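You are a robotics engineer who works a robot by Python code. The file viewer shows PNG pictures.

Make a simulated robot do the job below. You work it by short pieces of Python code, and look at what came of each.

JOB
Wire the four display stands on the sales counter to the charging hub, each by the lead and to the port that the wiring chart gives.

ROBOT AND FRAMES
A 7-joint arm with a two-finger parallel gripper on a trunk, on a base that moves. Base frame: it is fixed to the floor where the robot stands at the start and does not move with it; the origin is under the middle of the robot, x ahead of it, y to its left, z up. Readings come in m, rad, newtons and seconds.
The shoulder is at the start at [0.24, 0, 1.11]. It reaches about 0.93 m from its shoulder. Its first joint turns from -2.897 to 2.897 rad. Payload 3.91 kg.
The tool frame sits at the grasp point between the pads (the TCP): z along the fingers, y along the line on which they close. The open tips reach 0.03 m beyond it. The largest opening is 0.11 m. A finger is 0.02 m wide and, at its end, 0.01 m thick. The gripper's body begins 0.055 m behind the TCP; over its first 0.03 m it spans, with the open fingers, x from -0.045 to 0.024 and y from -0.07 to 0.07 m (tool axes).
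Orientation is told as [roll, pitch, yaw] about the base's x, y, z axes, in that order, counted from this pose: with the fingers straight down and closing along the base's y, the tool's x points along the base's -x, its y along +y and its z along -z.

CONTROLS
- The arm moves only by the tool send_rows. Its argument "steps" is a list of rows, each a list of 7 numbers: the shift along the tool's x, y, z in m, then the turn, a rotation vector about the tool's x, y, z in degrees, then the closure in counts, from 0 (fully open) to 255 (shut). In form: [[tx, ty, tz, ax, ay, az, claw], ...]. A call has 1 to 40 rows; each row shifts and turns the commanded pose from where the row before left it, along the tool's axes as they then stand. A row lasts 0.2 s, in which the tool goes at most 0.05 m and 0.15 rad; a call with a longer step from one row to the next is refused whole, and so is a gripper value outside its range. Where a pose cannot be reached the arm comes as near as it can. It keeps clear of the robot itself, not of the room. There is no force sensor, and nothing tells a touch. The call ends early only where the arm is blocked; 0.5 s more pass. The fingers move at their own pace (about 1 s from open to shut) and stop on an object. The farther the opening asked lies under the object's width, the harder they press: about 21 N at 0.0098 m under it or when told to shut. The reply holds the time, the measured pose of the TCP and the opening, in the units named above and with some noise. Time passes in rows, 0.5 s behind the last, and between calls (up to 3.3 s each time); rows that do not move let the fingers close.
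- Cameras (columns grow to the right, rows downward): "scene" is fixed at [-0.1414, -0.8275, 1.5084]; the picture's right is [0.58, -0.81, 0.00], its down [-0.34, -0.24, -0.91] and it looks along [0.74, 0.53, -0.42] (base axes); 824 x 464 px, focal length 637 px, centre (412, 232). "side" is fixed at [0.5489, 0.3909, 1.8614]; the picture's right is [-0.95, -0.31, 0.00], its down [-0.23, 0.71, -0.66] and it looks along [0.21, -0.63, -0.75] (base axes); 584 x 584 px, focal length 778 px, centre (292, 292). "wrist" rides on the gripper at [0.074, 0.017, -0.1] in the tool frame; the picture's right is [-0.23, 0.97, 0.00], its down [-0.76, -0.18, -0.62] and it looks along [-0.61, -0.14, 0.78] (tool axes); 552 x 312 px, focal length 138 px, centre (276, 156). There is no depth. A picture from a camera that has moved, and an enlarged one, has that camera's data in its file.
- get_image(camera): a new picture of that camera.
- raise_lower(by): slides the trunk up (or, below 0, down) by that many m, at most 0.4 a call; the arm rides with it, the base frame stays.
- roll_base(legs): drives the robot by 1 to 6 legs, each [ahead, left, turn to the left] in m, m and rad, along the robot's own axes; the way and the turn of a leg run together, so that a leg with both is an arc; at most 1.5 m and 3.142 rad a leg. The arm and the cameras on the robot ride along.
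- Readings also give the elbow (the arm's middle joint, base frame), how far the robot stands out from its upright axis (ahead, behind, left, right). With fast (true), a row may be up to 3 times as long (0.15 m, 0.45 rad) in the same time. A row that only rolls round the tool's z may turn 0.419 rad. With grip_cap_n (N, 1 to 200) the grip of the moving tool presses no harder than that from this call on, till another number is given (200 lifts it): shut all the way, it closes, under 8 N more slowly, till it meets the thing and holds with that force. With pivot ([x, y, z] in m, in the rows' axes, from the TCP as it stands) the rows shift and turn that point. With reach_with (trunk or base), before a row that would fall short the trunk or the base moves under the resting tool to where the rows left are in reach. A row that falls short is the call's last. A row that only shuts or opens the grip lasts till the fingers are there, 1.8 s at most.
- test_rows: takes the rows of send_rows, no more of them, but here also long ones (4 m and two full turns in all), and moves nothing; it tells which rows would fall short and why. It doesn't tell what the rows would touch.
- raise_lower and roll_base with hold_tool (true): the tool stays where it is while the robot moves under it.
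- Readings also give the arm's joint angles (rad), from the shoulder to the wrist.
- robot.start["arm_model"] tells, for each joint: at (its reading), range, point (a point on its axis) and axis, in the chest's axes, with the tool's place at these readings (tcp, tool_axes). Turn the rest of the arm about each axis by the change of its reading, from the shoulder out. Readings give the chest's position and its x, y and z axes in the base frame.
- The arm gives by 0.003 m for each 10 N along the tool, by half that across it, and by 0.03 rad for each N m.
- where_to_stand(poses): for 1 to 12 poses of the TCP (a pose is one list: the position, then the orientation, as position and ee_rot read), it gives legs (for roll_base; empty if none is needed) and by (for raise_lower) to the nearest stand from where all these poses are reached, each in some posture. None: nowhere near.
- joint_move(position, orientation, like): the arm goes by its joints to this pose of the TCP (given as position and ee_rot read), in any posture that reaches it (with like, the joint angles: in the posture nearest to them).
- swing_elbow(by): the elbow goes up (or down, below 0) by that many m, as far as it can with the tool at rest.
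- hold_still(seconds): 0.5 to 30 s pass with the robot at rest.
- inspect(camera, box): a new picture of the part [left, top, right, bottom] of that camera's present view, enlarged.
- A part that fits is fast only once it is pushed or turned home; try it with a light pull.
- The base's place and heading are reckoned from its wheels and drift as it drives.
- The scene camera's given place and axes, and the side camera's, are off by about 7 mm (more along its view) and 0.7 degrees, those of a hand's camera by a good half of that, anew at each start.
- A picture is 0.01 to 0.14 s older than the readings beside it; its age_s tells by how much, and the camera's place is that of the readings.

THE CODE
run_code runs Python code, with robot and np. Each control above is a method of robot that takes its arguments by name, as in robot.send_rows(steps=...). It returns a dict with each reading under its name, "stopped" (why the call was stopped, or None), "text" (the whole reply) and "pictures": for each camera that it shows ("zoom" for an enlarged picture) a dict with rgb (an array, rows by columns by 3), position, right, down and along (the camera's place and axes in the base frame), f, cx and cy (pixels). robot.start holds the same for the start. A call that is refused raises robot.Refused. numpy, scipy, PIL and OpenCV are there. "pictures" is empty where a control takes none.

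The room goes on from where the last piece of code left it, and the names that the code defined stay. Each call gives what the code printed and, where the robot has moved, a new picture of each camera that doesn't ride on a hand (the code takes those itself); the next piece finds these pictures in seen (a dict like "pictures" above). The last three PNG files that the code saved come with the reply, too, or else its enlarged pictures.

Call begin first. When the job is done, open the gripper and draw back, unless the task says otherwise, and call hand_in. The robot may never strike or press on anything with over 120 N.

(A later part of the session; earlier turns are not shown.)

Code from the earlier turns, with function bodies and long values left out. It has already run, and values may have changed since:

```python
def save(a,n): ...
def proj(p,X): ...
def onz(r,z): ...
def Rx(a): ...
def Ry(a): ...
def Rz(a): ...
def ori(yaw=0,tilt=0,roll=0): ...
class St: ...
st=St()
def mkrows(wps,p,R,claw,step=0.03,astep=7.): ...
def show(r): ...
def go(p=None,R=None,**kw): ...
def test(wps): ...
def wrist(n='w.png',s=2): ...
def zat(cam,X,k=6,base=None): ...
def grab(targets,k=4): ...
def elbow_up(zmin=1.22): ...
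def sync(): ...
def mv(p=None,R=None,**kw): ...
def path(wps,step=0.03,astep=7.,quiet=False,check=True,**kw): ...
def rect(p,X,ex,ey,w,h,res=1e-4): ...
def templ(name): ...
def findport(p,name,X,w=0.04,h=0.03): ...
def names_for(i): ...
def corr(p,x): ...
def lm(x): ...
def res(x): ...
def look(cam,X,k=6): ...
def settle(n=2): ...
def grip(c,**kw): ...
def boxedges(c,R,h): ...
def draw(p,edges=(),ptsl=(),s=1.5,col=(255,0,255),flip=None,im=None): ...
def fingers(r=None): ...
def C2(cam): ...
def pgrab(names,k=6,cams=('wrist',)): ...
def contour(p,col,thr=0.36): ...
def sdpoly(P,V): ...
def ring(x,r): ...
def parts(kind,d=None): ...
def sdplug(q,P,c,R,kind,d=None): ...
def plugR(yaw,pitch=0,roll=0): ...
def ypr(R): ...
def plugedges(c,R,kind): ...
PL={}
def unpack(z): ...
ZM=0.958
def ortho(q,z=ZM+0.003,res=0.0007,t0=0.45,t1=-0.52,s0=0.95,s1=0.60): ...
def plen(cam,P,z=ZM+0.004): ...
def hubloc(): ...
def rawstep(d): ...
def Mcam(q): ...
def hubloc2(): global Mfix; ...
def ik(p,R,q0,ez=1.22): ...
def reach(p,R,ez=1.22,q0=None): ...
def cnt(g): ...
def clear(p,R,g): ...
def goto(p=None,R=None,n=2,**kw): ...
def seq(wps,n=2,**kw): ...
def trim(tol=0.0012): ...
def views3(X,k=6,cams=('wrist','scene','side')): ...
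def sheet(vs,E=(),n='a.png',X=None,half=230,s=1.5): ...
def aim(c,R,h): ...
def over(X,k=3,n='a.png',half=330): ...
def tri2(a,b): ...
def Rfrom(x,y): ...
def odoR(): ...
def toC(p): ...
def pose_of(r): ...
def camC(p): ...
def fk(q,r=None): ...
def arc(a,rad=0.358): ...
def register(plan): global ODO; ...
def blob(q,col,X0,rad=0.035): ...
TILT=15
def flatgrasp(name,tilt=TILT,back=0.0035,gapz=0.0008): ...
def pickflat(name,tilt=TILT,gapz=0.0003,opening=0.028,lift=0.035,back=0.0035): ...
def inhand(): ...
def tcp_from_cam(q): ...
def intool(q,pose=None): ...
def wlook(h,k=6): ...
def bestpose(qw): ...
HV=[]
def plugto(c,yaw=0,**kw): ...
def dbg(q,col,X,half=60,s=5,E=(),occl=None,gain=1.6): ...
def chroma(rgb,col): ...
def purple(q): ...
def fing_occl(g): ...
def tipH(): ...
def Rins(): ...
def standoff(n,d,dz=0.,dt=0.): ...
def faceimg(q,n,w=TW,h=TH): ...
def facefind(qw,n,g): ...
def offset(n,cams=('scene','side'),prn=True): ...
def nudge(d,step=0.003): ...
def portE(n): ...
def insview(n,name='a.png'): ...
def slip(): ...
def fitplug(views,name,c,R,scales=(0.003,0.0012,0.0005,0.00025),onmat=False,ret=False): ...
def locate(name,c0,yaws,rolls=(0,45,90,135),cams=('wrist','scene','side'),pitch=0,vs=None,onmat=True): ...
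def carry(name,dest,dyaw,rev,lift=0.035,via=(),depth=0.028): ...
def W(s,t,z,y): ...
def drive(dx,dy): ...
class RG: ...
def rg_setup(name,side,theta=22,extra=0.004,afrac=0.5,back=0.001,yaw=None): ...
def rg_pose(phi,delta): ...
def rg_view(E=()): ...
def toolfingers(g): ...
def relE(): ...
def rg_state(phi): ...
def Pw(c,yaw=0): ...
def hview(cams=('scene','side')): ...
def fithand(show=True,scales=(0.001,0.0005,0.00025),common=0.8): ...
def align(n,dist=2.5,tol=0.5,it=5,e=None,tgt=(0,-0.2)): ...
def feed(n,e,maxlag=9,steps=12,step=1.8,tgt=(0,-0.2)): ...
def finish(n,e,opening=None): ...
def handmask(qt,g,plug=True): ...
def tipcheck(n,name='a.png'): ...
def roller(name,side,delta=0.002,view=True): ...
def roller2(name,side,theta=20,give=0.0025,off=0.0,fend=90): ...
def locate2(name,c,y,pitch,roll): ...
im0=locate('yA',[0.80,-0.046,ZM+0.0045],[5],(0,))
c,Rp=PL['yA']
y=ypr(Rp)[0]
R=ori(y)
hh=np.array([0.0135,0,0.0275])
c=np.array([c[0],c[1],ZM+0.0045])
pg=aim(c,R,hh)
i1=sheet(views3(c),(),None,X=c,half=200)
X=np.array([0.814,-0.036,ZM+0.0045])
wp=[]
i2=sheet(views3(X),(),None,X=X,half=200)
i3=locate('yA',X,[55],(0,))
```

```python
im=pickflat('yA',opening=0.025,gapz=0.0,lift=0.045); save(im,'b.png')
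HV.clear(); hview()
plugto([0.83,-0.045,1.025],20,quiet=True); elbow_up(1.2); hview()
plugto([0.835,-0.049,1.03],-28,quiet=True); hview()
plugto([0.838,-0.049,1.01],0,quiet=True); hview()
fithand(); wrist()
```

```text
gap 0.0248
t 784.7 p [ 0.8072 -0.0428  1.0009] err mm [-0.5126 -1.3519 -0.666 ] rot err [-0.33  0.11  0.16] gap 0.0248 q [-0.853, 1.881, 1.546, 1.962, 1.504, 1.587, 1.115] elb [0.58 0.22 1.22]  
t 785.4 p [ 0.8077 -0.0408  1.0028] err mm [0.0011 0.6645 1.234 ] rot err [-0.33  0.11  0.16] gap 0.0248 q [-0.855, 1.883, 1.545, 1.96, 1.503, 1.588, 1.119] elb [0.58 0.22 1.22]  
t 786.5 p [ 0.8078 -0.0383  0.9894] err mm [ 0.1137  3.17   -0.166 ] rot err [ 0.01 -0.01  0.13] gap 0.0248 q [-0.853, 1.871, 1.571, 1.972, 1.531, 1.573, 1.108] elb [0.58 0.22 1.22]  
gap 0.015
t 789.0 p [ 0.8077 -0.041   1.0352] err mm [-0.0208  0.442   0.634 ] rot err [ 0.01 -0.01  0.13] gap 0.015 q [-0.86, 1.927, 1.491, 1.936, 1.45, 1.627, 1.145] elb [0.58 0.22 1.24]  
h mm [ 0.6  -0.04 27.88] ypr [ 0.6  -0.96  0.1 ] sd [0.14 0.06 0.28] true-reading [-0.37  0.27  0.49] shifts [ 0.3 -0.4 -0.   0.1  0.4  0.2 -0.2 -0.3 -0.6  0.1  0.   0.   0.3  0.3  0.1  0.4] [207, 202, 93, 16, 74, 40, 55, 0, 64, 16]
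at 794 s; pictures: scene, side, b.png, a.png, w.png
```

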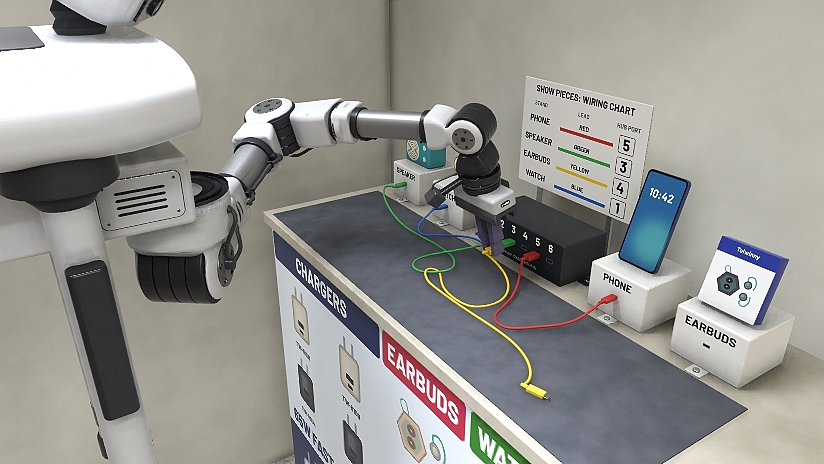

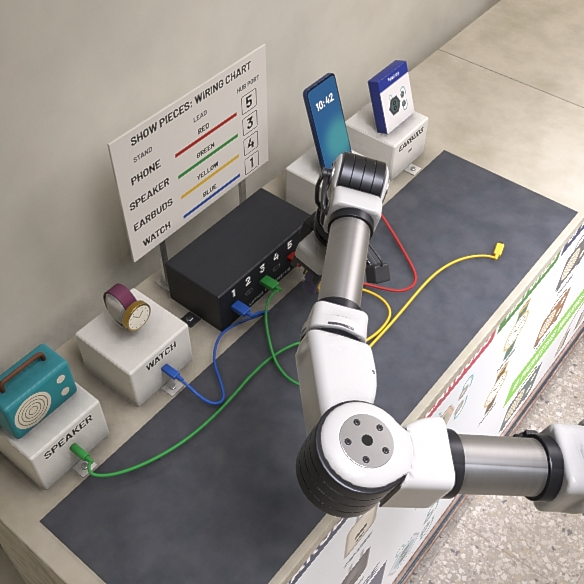

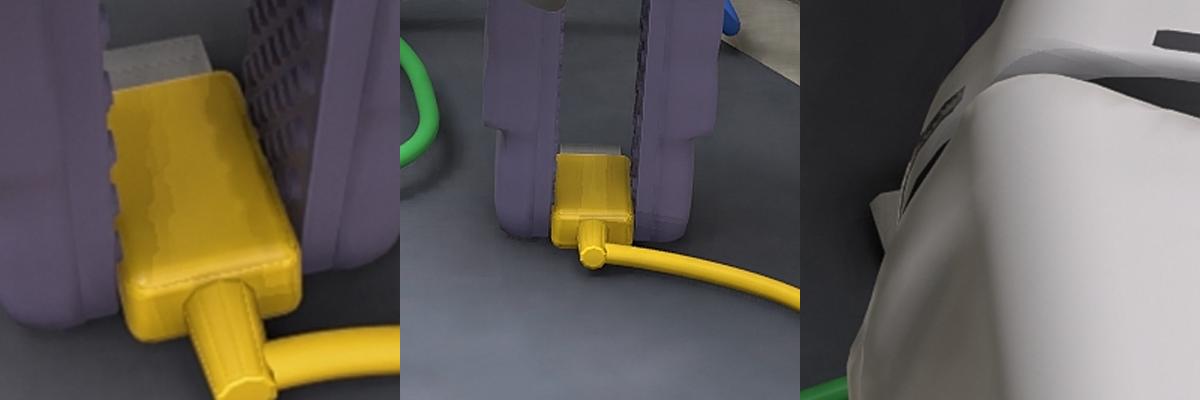

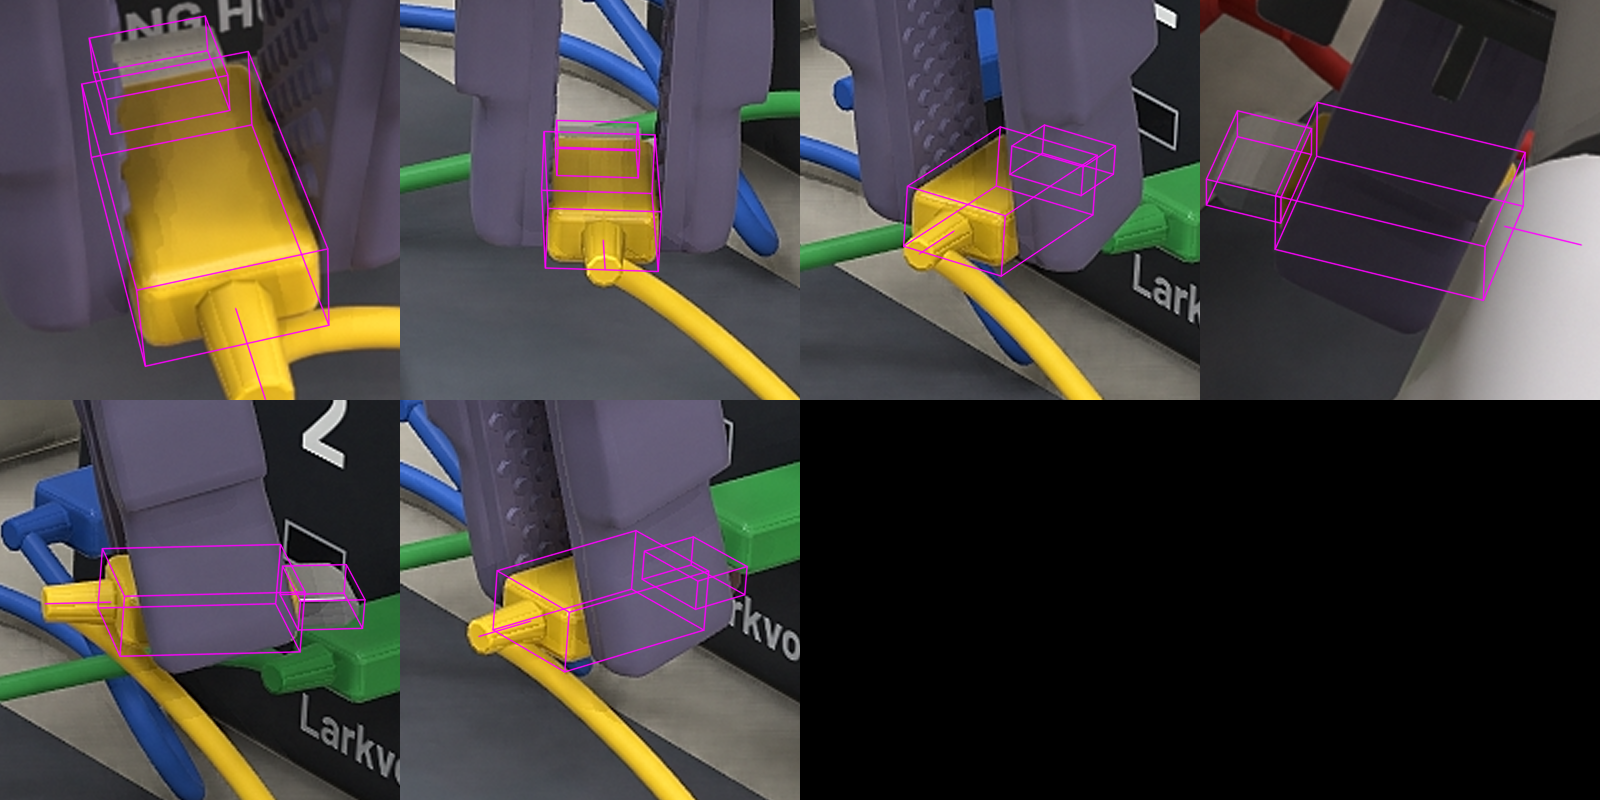

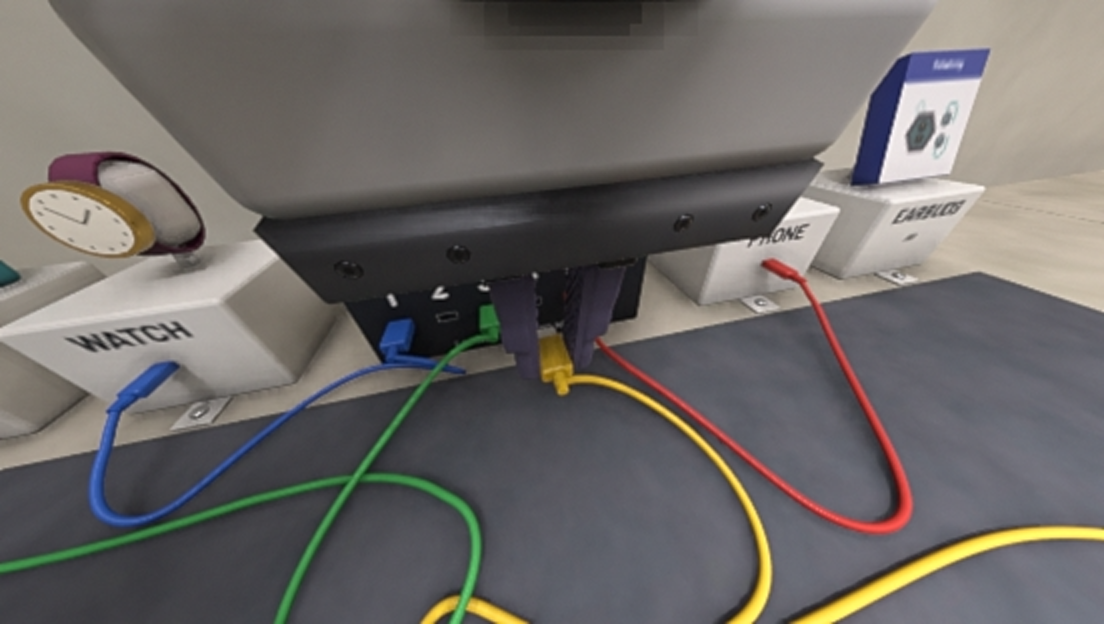

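```python
goto(*standoff('h4',0.035),astep=5); elbow_up(1.2); trim(0.0008); goto(*standoff('h4',0.012),step=0.006); trim(); e=offset('h4'); e=align('h4',e=e,tgt=(0,-0.4)); insview('h4')
```

```text
t 794.5 p [ 0.8436 -0.0488  1.0239] err mm [-1.1534  0.8881  1.187 ] rot err [-0.11 -0.03 -0.2 ] gap 0.015 q [-0.908, 1.782, 1.433, 1.922, 1.564, 1.48, 2.105] elb [0.57 0.24 1.19]  
t 796.4 p [ 0.8452 -0.0499  1.0237] err mm [ 0.4455 -0.2135  0.987 ] rot err [-0.11 -0.03  0.26] gap 0.015 q [-0.911, 2.136, 1.681, 1.915, 1.297, 1.134, 2.152] elb [0.54 0.21 1.3 ]  
t 797.8 p [ 0.8698 -0.0493  1.0232] err mm [2.0445 0.2725 0.487 ] rot err [-0.11 -0.03  0.26] gap 0.015 q [-0.871, 2.004, 1.618, 1.827, 1.391, 1.258, 2.166] elb [0.57 0.21 1.26]  
t 798.4 p [ 0.8676 -0.0499  1.0225] err mm [-0.1753 -0.3621 -0.213 ] rot err [-0.11  0.03 -0.25] gap 0.015 q [-0.874, 1.974, 1.597, 1.834, 1.417, 1.281, 2.166] elb [0.57 0.22 1.25]  
tip-socket [-13.62  -1.04  -0.19] ncc 0.91 vs reading [-1.59  0.17 -0.12] cam shifts [-0.18 -0.24 -0.1  -0.11] [72, 93] plug ypr [ 0.7  0.  -0. ]
tip-socket [-2.63  1.4  -0.88] ncc 0.94 vs reading [-0.92 -0.86  0.63] cam shifts [-0.28 -0.14 -0.22 -0.04] [73, 89] plug ypr [0.8 0.  0. ]
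tip-socket [-2.7   1.33 -0.89] ncc 0.94 vs reading [-0.9  -0.83  0.62] cam shifts [-0.26 -0.13 -0.18 -0.07] [73, 90] plug ypr [0.7 0.  0. ]
tip-socket [-2.36 -0.14  0.05] ncc 0.95 vs reading [-1.34 -0.37  0.83] cam shifts [-0.32 -0.17 -0.16 -0.07] [74, 92] plug ypr [0.7 0.1 0. ]
at 801 s; pictures: scene, side, a.png
```

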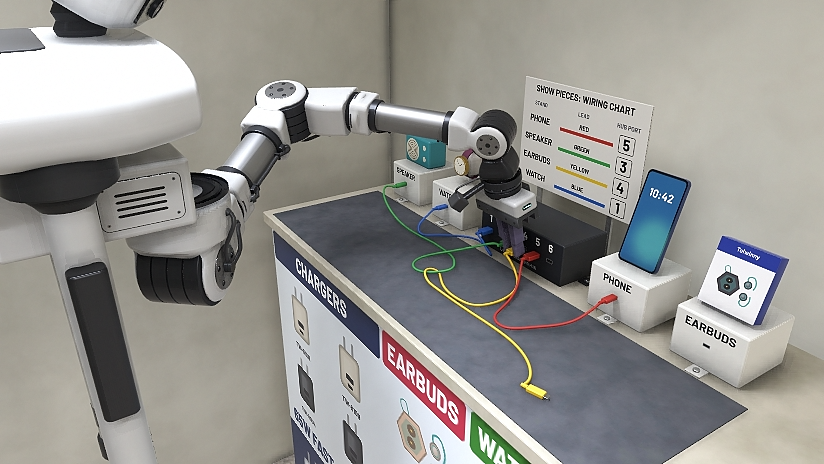

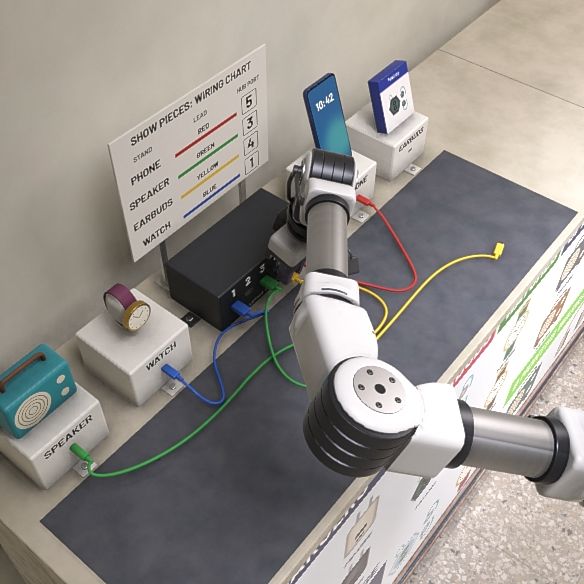

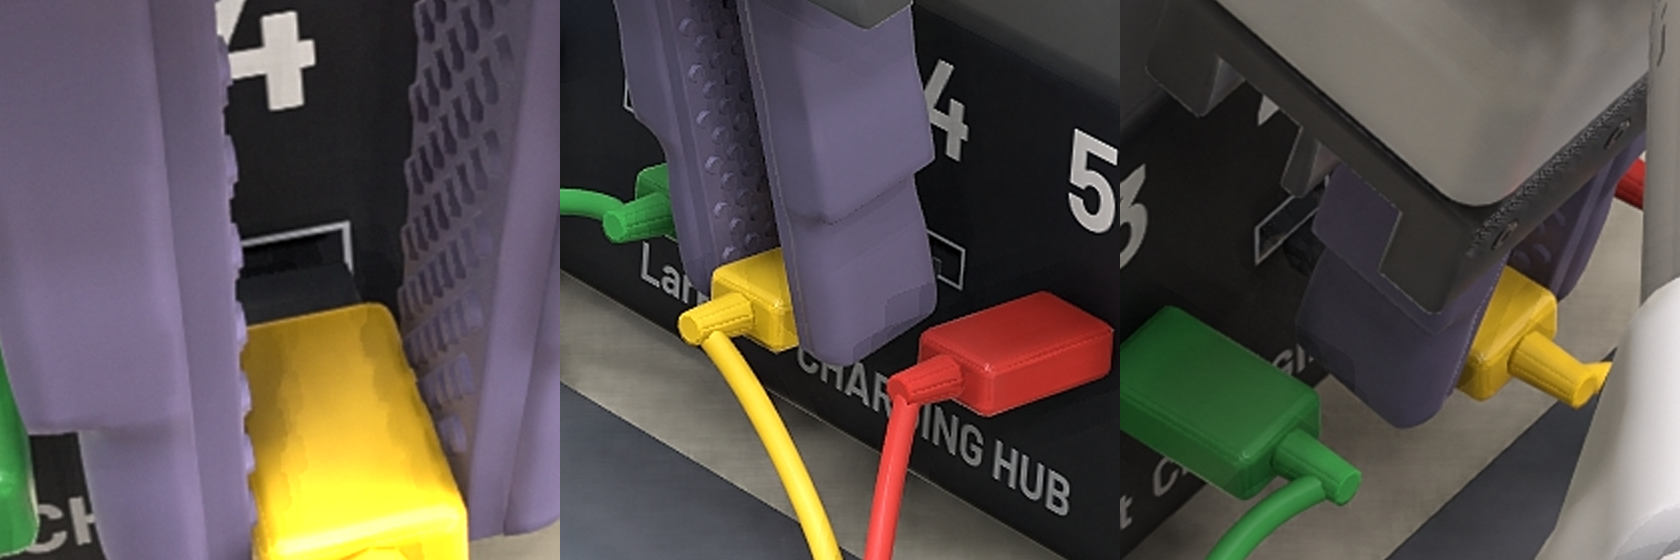

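```python
e=feed('h4',e,tgt=(0,-0.4)); insview('h4')
```

```text
aim -0.6 slip -0.02 tip-socket [-0.57 -0.16  0.11] ncc 0.94 vs reading [-1.13 -0.89  0.79] cam shifts [-0.29 -0.17 -0.18 -0.03] [75, 91] plug ypr [ 0.7 -0.   0. ]
aim 1.2 slip 0.0 tip-socket [ 1.8  -0.18 -0.5 ] ncc 0.96 vs reading [-0.9  -0.91  0.91] cam shifts [-0.3  -0.19 -0.23 -0.04] [73, 89] plug ypr [ 0.8 -0.1  0. ]
aim 3.0 slip 0.0 tip-socket [ 2.4  -0.11 -0.48] ncc 0.96 vs reading [-1.15 -1.18  0.39] cam shifts [-0.31 -0.16 -0.26 -0.04] [74, 88] plug ypr [ 0.8 -0.1  0. ]
aim 4.8 slip 0.0 tip-socket [ 3.14 -0.53 -0.54] ncc 0.95 vs reading [-1.41 -0.23  1.13] cam shifts [-0.36 -0.21 -0.18 -0.01] [74, 92] plug ypr [ 0.9 -0.3  0.1]
aim 6.6 slip -0.01 tip-socket [ 4.06 -0.43 -0.54] ncc 0.96 vs reading [-1.25 -0.33  1.  ] cam shifts [-0.37 -0.18 -0.21 -0.03] [73, 85] plug ypr [ 0.8 -0.3  0.1]
aim 8.4 slip -0.02 tip-socket [ 4.98 -0.31 -0.4 ] ncc 0.97 vs reading [-0.69 -0.8   0.62] cam shifts [-0.26 -0.13 -0.24 -0.01] [74, 96] plug ypr [ 0.6 -0.6  0. ]
aim 10.2 slip -0.01 tip-socket [ 5.75 -0.41 -0.38] ncc 0.95 vs reading [-1.35 -0.26  0.46] cam shifts [-0.36 -0.15 -0.23  0.09] [72, 95] plug ypr [ 0.6 -0.7 -0. ]
aim 12.0 slip -0.17 tip-socket [ 9.35 -0.32 -0.4 ] ncc 0.96 vs reading [-0.64 -0.76  1.08] cam shifts [-0.31 -0.13 -0.2   0.08] [73, 87] plug ypr [ 0.8 -0.7  0. ]
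home
at 808 s; pictures: scene, side, a.png
```

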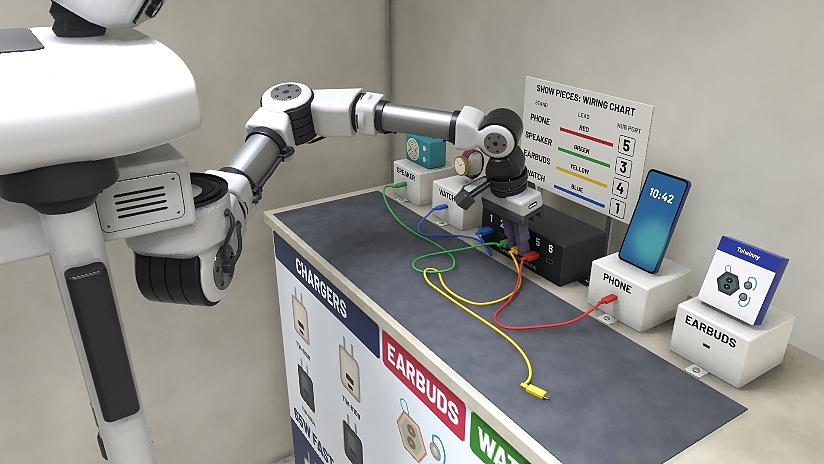

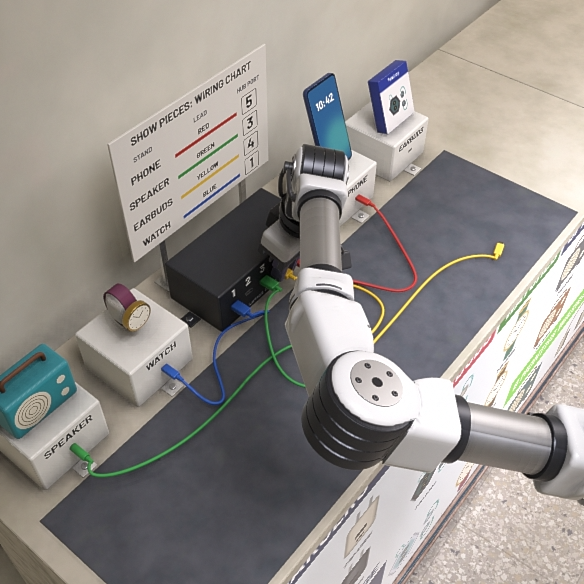

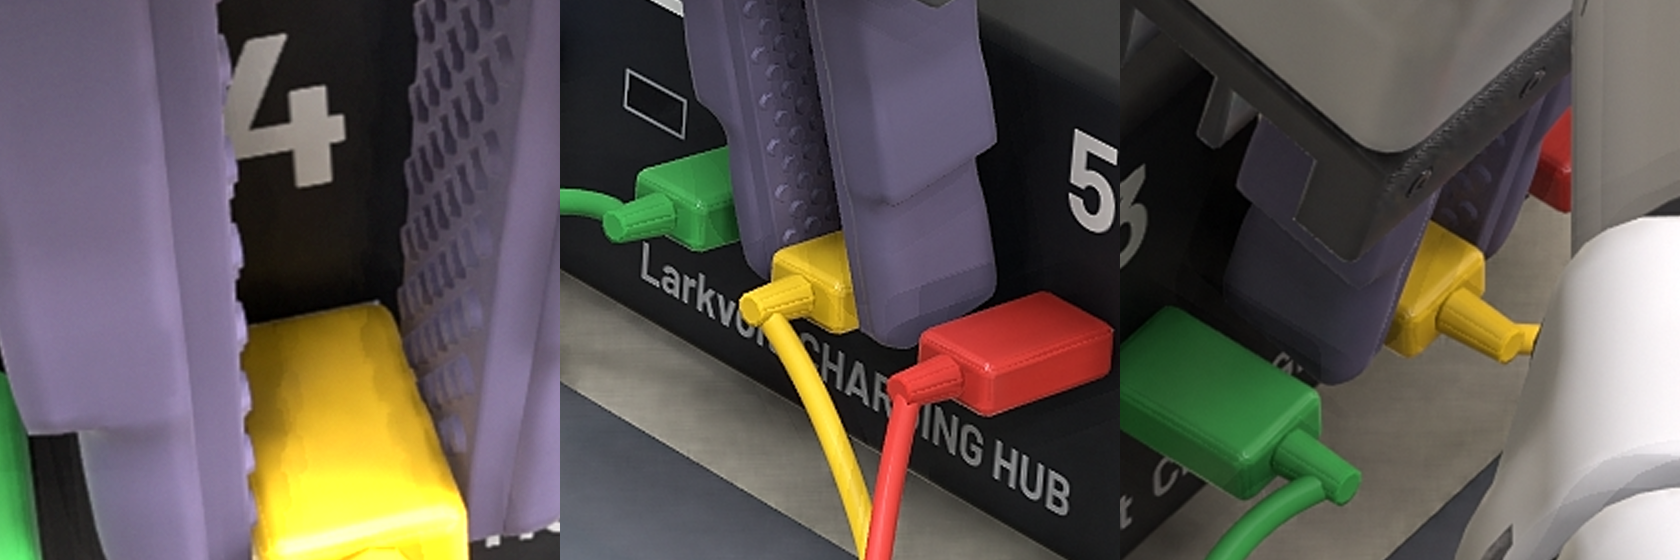

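```python
e[0]=9.8; finish('h4',e,opening=0.020); goto(st.p+[-0.03,0,0.03],quiet=True); insview('h4'); wrist()
```

```text
aim 14.8 slip -0.16 tip-socket [ 9.78 -0.32 -0.4 ] ncc 0.95 vs reading [-1.1  -0.5   0.29] cam shifts [-0.29 -0.14 -0.23  0.1 ] [73, 98] plug ypr [ 0.8 -1.   0.1]
aim 11.8 slip -0.14 tip-socket [ 9.84 -0.35 -0.35] ncc 0.96 vs reading [-1.13 -0.64  0.49] cam shifts [-0.32 -0.11 -0.21  0.08] [73, 88] plug ypr [ 0.9 -0.5  0.2]
aim 7.8 slip -0.14 tip-socket [ 9.78 -0.34 -0.27] ncc 0.97 vs reading [-1.   -0.95  0.55] cam shifts [-0.3  -0.14 -0.22  0.09] [74, 89] plug ypr [1.  0.2 0.3]
aim 9.8 slip -0.14 tip-socket [ 9.73 -0.37 -0.22] ncc 0.95 vs reading [-0.98 -0.37 -0.2 ] cam shifts [-0.28 -0.07 -0.25  0.11] [72, 86] plug ypr [0.9 0.  0.2]
gap 0.02
t 815.2 p [ 0.8802 -0.0509  1.0514] err mm [ 0.3624 -0.957  -0.0441] rot err [ 0.11  0.03 -0.13] gap 0.02 q [-0.845, 1.894, 1.478, 1.758, 1.464, 1.435, 2.196] elb [0.58 0.21 1.22]
at 816 s; pictures: scene, side, a.png, w.png
```

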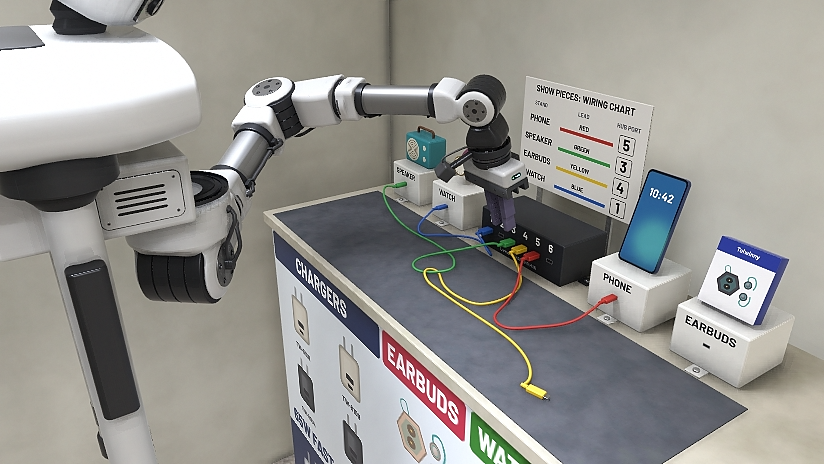

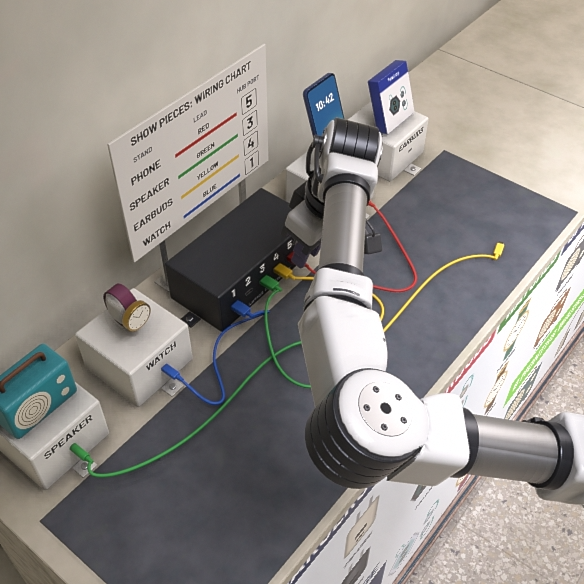

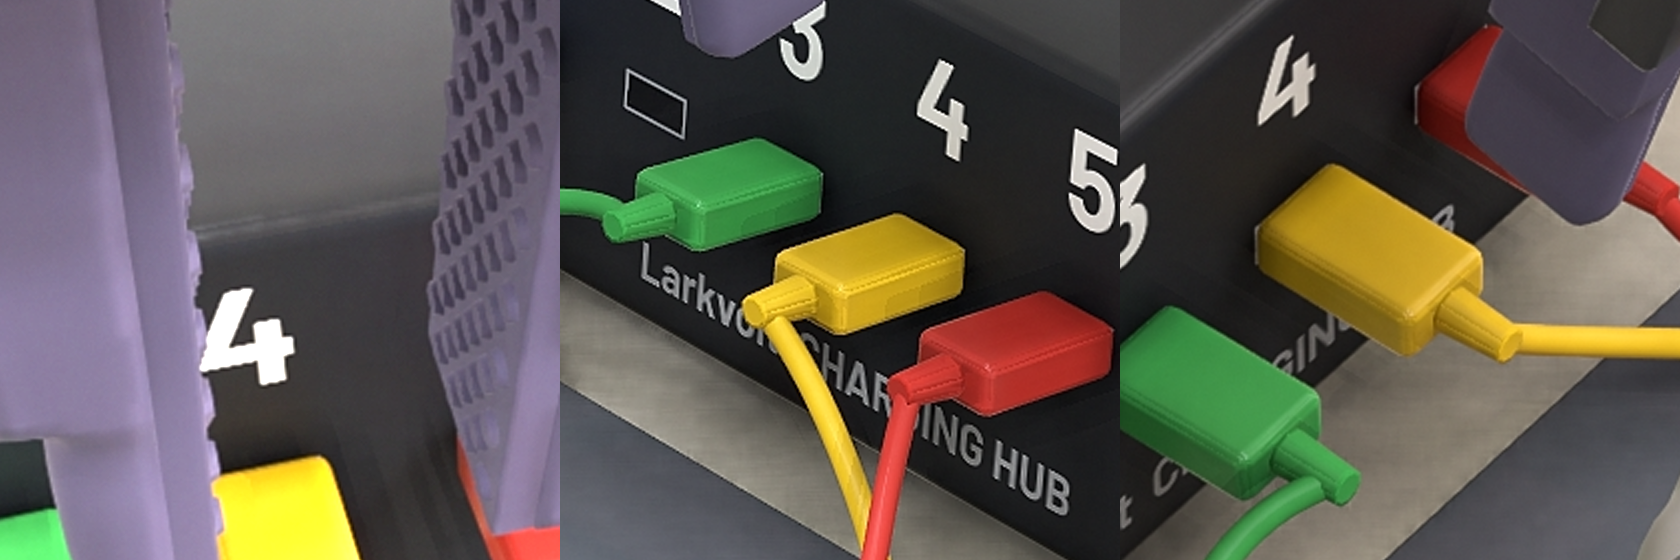

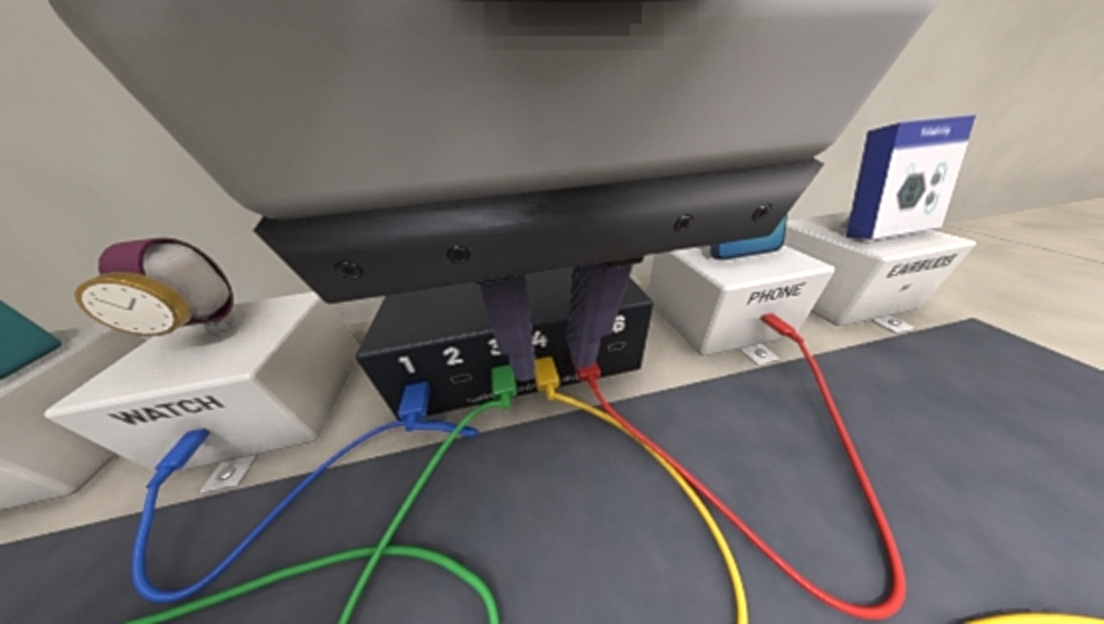

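```python
grip(cnt(0.045))
seq([(np.array([0.78,-0.15,1.08]),ori(-15,10)),(np.array([0.70,-0.30,1.07]),ori(-55,8)),(np.array([0.678,-0.328,1.035]),ori(-70,8))],step=0.03,astep=7); elbow_up(1.2); settle(1)
save(locate2('yC',[0.68,-0.335,ZM+0.005],-70,-7,0),'a.png'); wrist()
```

```text
gap 0.0449
t 820.1 p [ 0.6774 -0.3258  1.0332] err mm [-0.6216  2.152  -1.8   ] rot err [ 0.23 -0.04 -0.1 ] gap 0.0449 q [-0.316, 1.817, 1.398, 1.965, 1.339, 1.51, 2.69] elb [0.67 0.06 1.2 ]  
yC [ 0.6789 -0.3337  0.9617] [-74.2  -0.1  -1. ] [176, 185, 144] [-0.1 -0.5  0.3 -0.2 -0.3 -0.2]
at 820 s; pictures: scene, side, a.png, w.png
```

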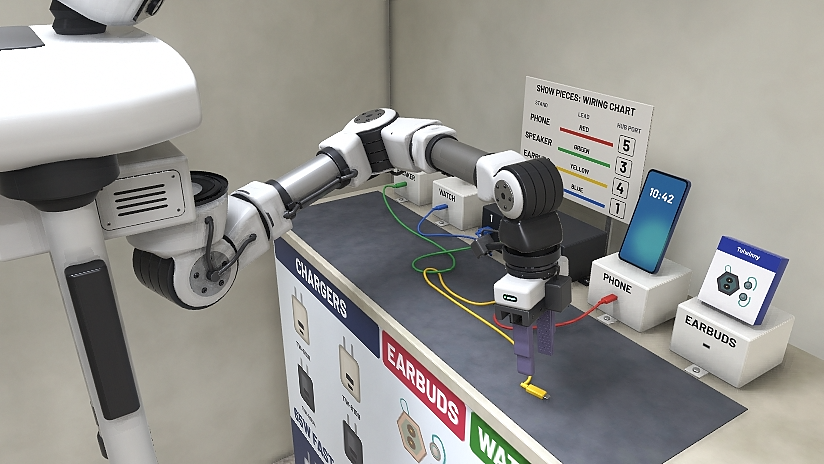

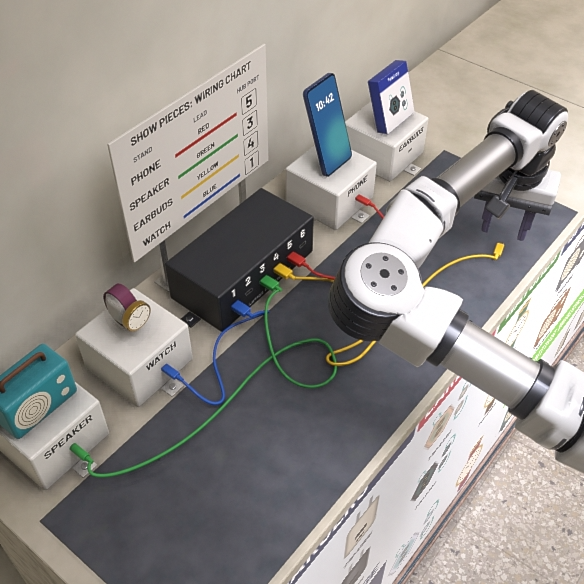

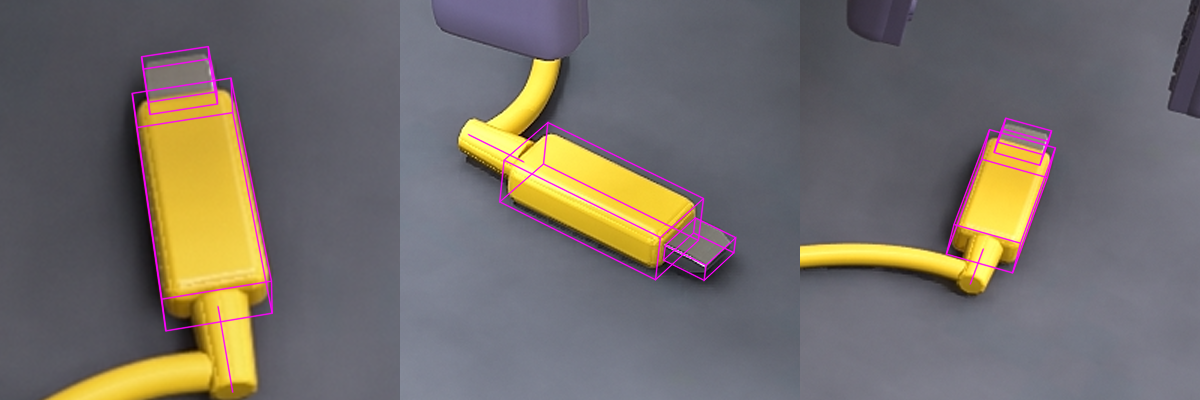

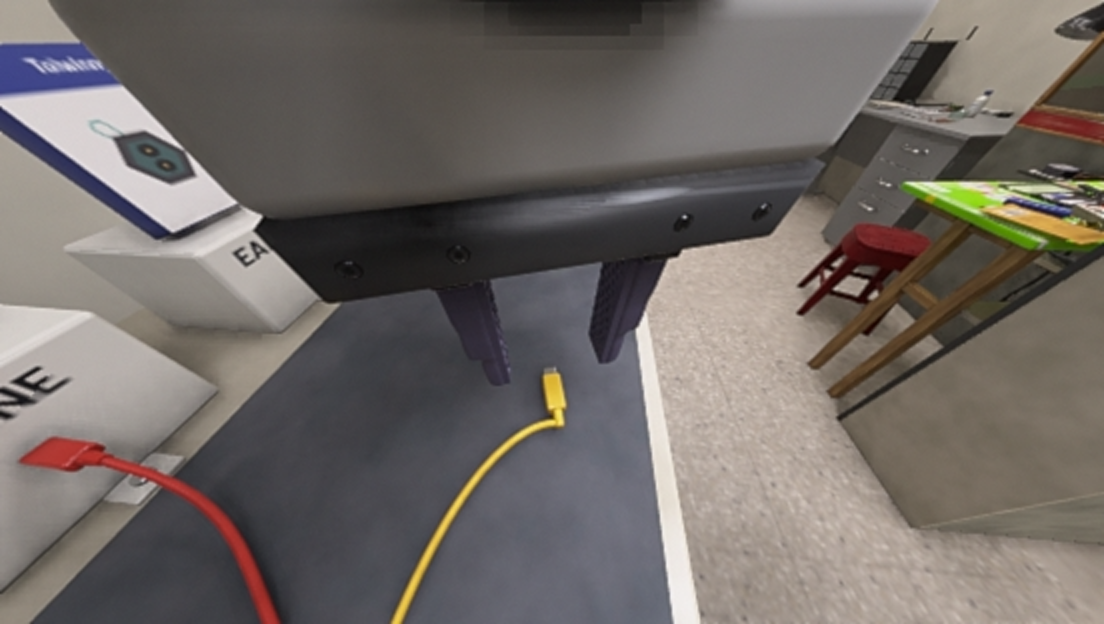

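```python
p_,R_=flatgrasp('yC',TILT,0.0035,0.0); reach(p_,R_)
im=pickflat('yC',opening=0.022,gapz=0.0,lift=0.04)
HV.clear(); hview()
plugto([0.72,-0.385,1.02],-50,step=0.012,astep=5,quiet=True); elbow_up(1.2); hview()
im1=over([0.79,-0.06,ZM],2.2,None,half=300)
plugto([0.79,-0.42,1.015],-28,step=0.012,astep=5,quiet=True); elbow_up(1.2); hview()
im2=over([0.79,-0.06,ZM],2.2,None,half=300)
save(np.vstack([im,im1,im2]),'b.png')
```

```text
q [-0.39  1.87  1.54  2.07  1.39  1.21  2.76] err 0.0 elb [0.66 0.09 1.22]
gap 0.0221
t 822.5 p [ 0.6765 -0.325   0.9995] err mm [-0.1848  1.0597 -2.066 ] rot err [ 0.31 -0.09  0.1 ] gap 0.0221 q [-0.382, 1.733, 1.431, 2.065, 1.464, 1.381, 2.735] elb [0.67 0.09 1.18]  
t 823.2 p [ 0.6754 -0.3254  1.0011] err mm [-1.3056  0.6311 -0.466 ] rot err [-0.47 -0.07 -0.01] gap 0.0221 q [-0.387, 1.73, 1.426, 2.072, 1.468, 1.374, 2.731] elb [0.67 0.09 1.17]  
t 824.3 p [ 0.6781 -0.3258  0.9895] err mm [ 1.4004  0.274  -0.066 ] rot err [-0.47 -0.07 -0.01] gap 0.0221 q [-0.386, 1.716, 1.449, 2.075, 1.491, 1.36, 2.73] elb [0.67 0.09 1.17]  
gap 0.011
t 826.6 p [ 0.6759 -0.3262  1.0298] err mm [-0.7974 -0.1381  0.234 ] rot err [-0.47 -0.07 -0.01] gap 0.011 q [-0.384, 1.761, 1.372, 2.046, 1.414, 1.408, 2.744] elb [0.67 0.09 1.19]
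at 830 s; pictures: scene, side, b.png
```

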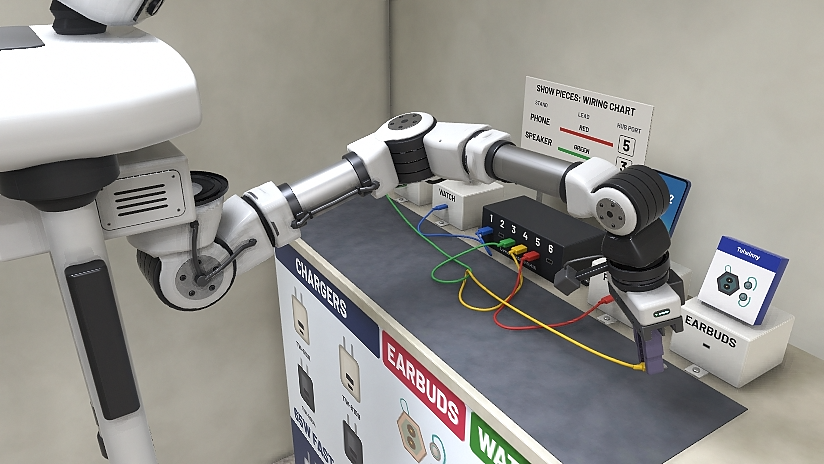

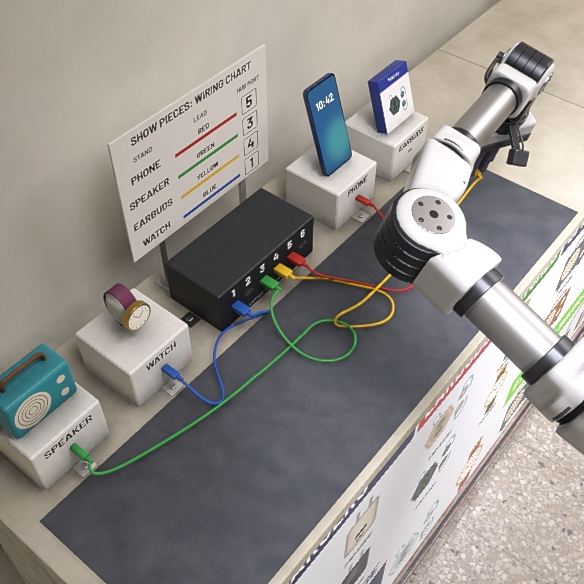

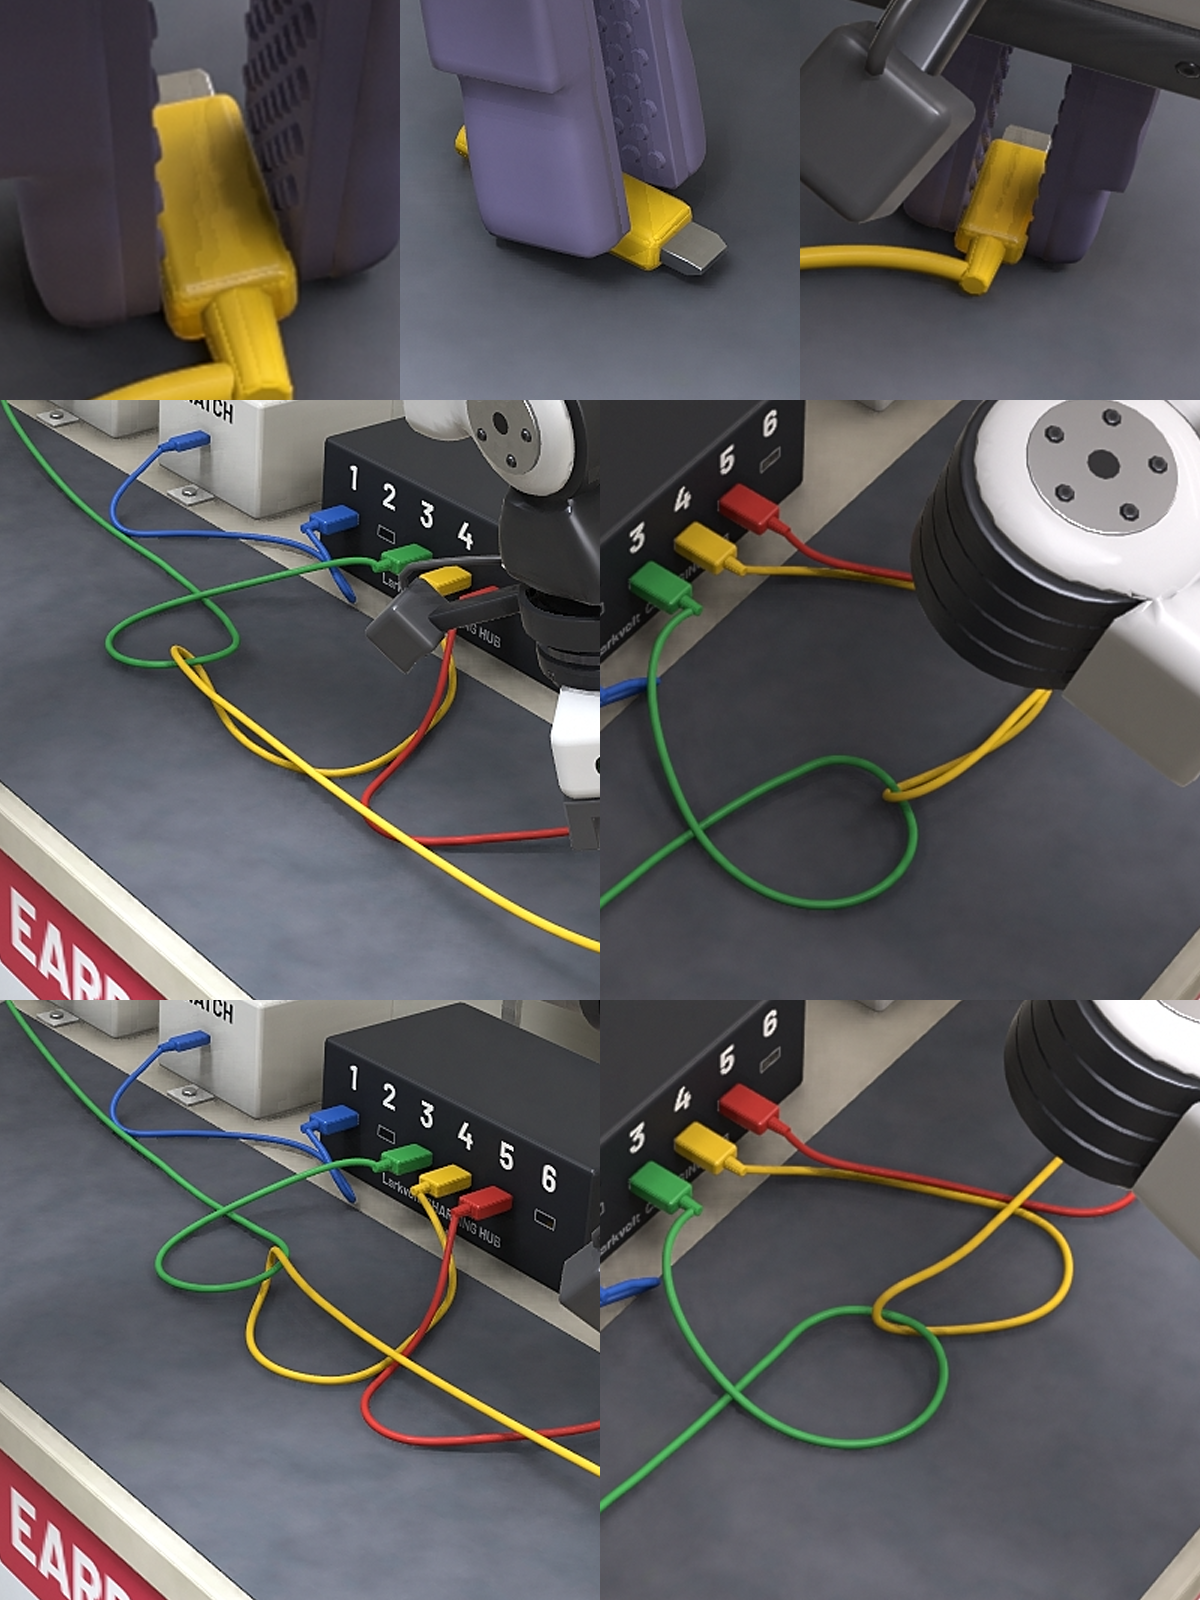

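```python
plugto([0.82,-0.42,1.01],15,step=0.012,astep=5,quiet=True); elbow_up(1.2); hview()
plugto([0.84,-0.418,1.0],0,step=0.012,astep=5,quiet=True); hview()
fithand(); over([0.80,-0.06,ZM],2.2,'b.png',half=300); pass
```

```text
h mm [-0.17 -0.01 31.07] ypr [-0.28 -1.27 -0.87] sd [0.15 0.06 0.31] true-reading [-0.59  0.47  1.27] shifts [ 0.6  0.8  0.2 -0.2  0.   0.6  0.2  0.5 -0.2 -0.9 -0.7  0.1  0.5 -0.2  0.   0.  -0.5  0.1  0.   0. ] [183, 182, 53, 125, 108, 87, 94, 66, 98, 0, 95, 0]
at 834 s; pictures: scene, side, a.png, b.png
```

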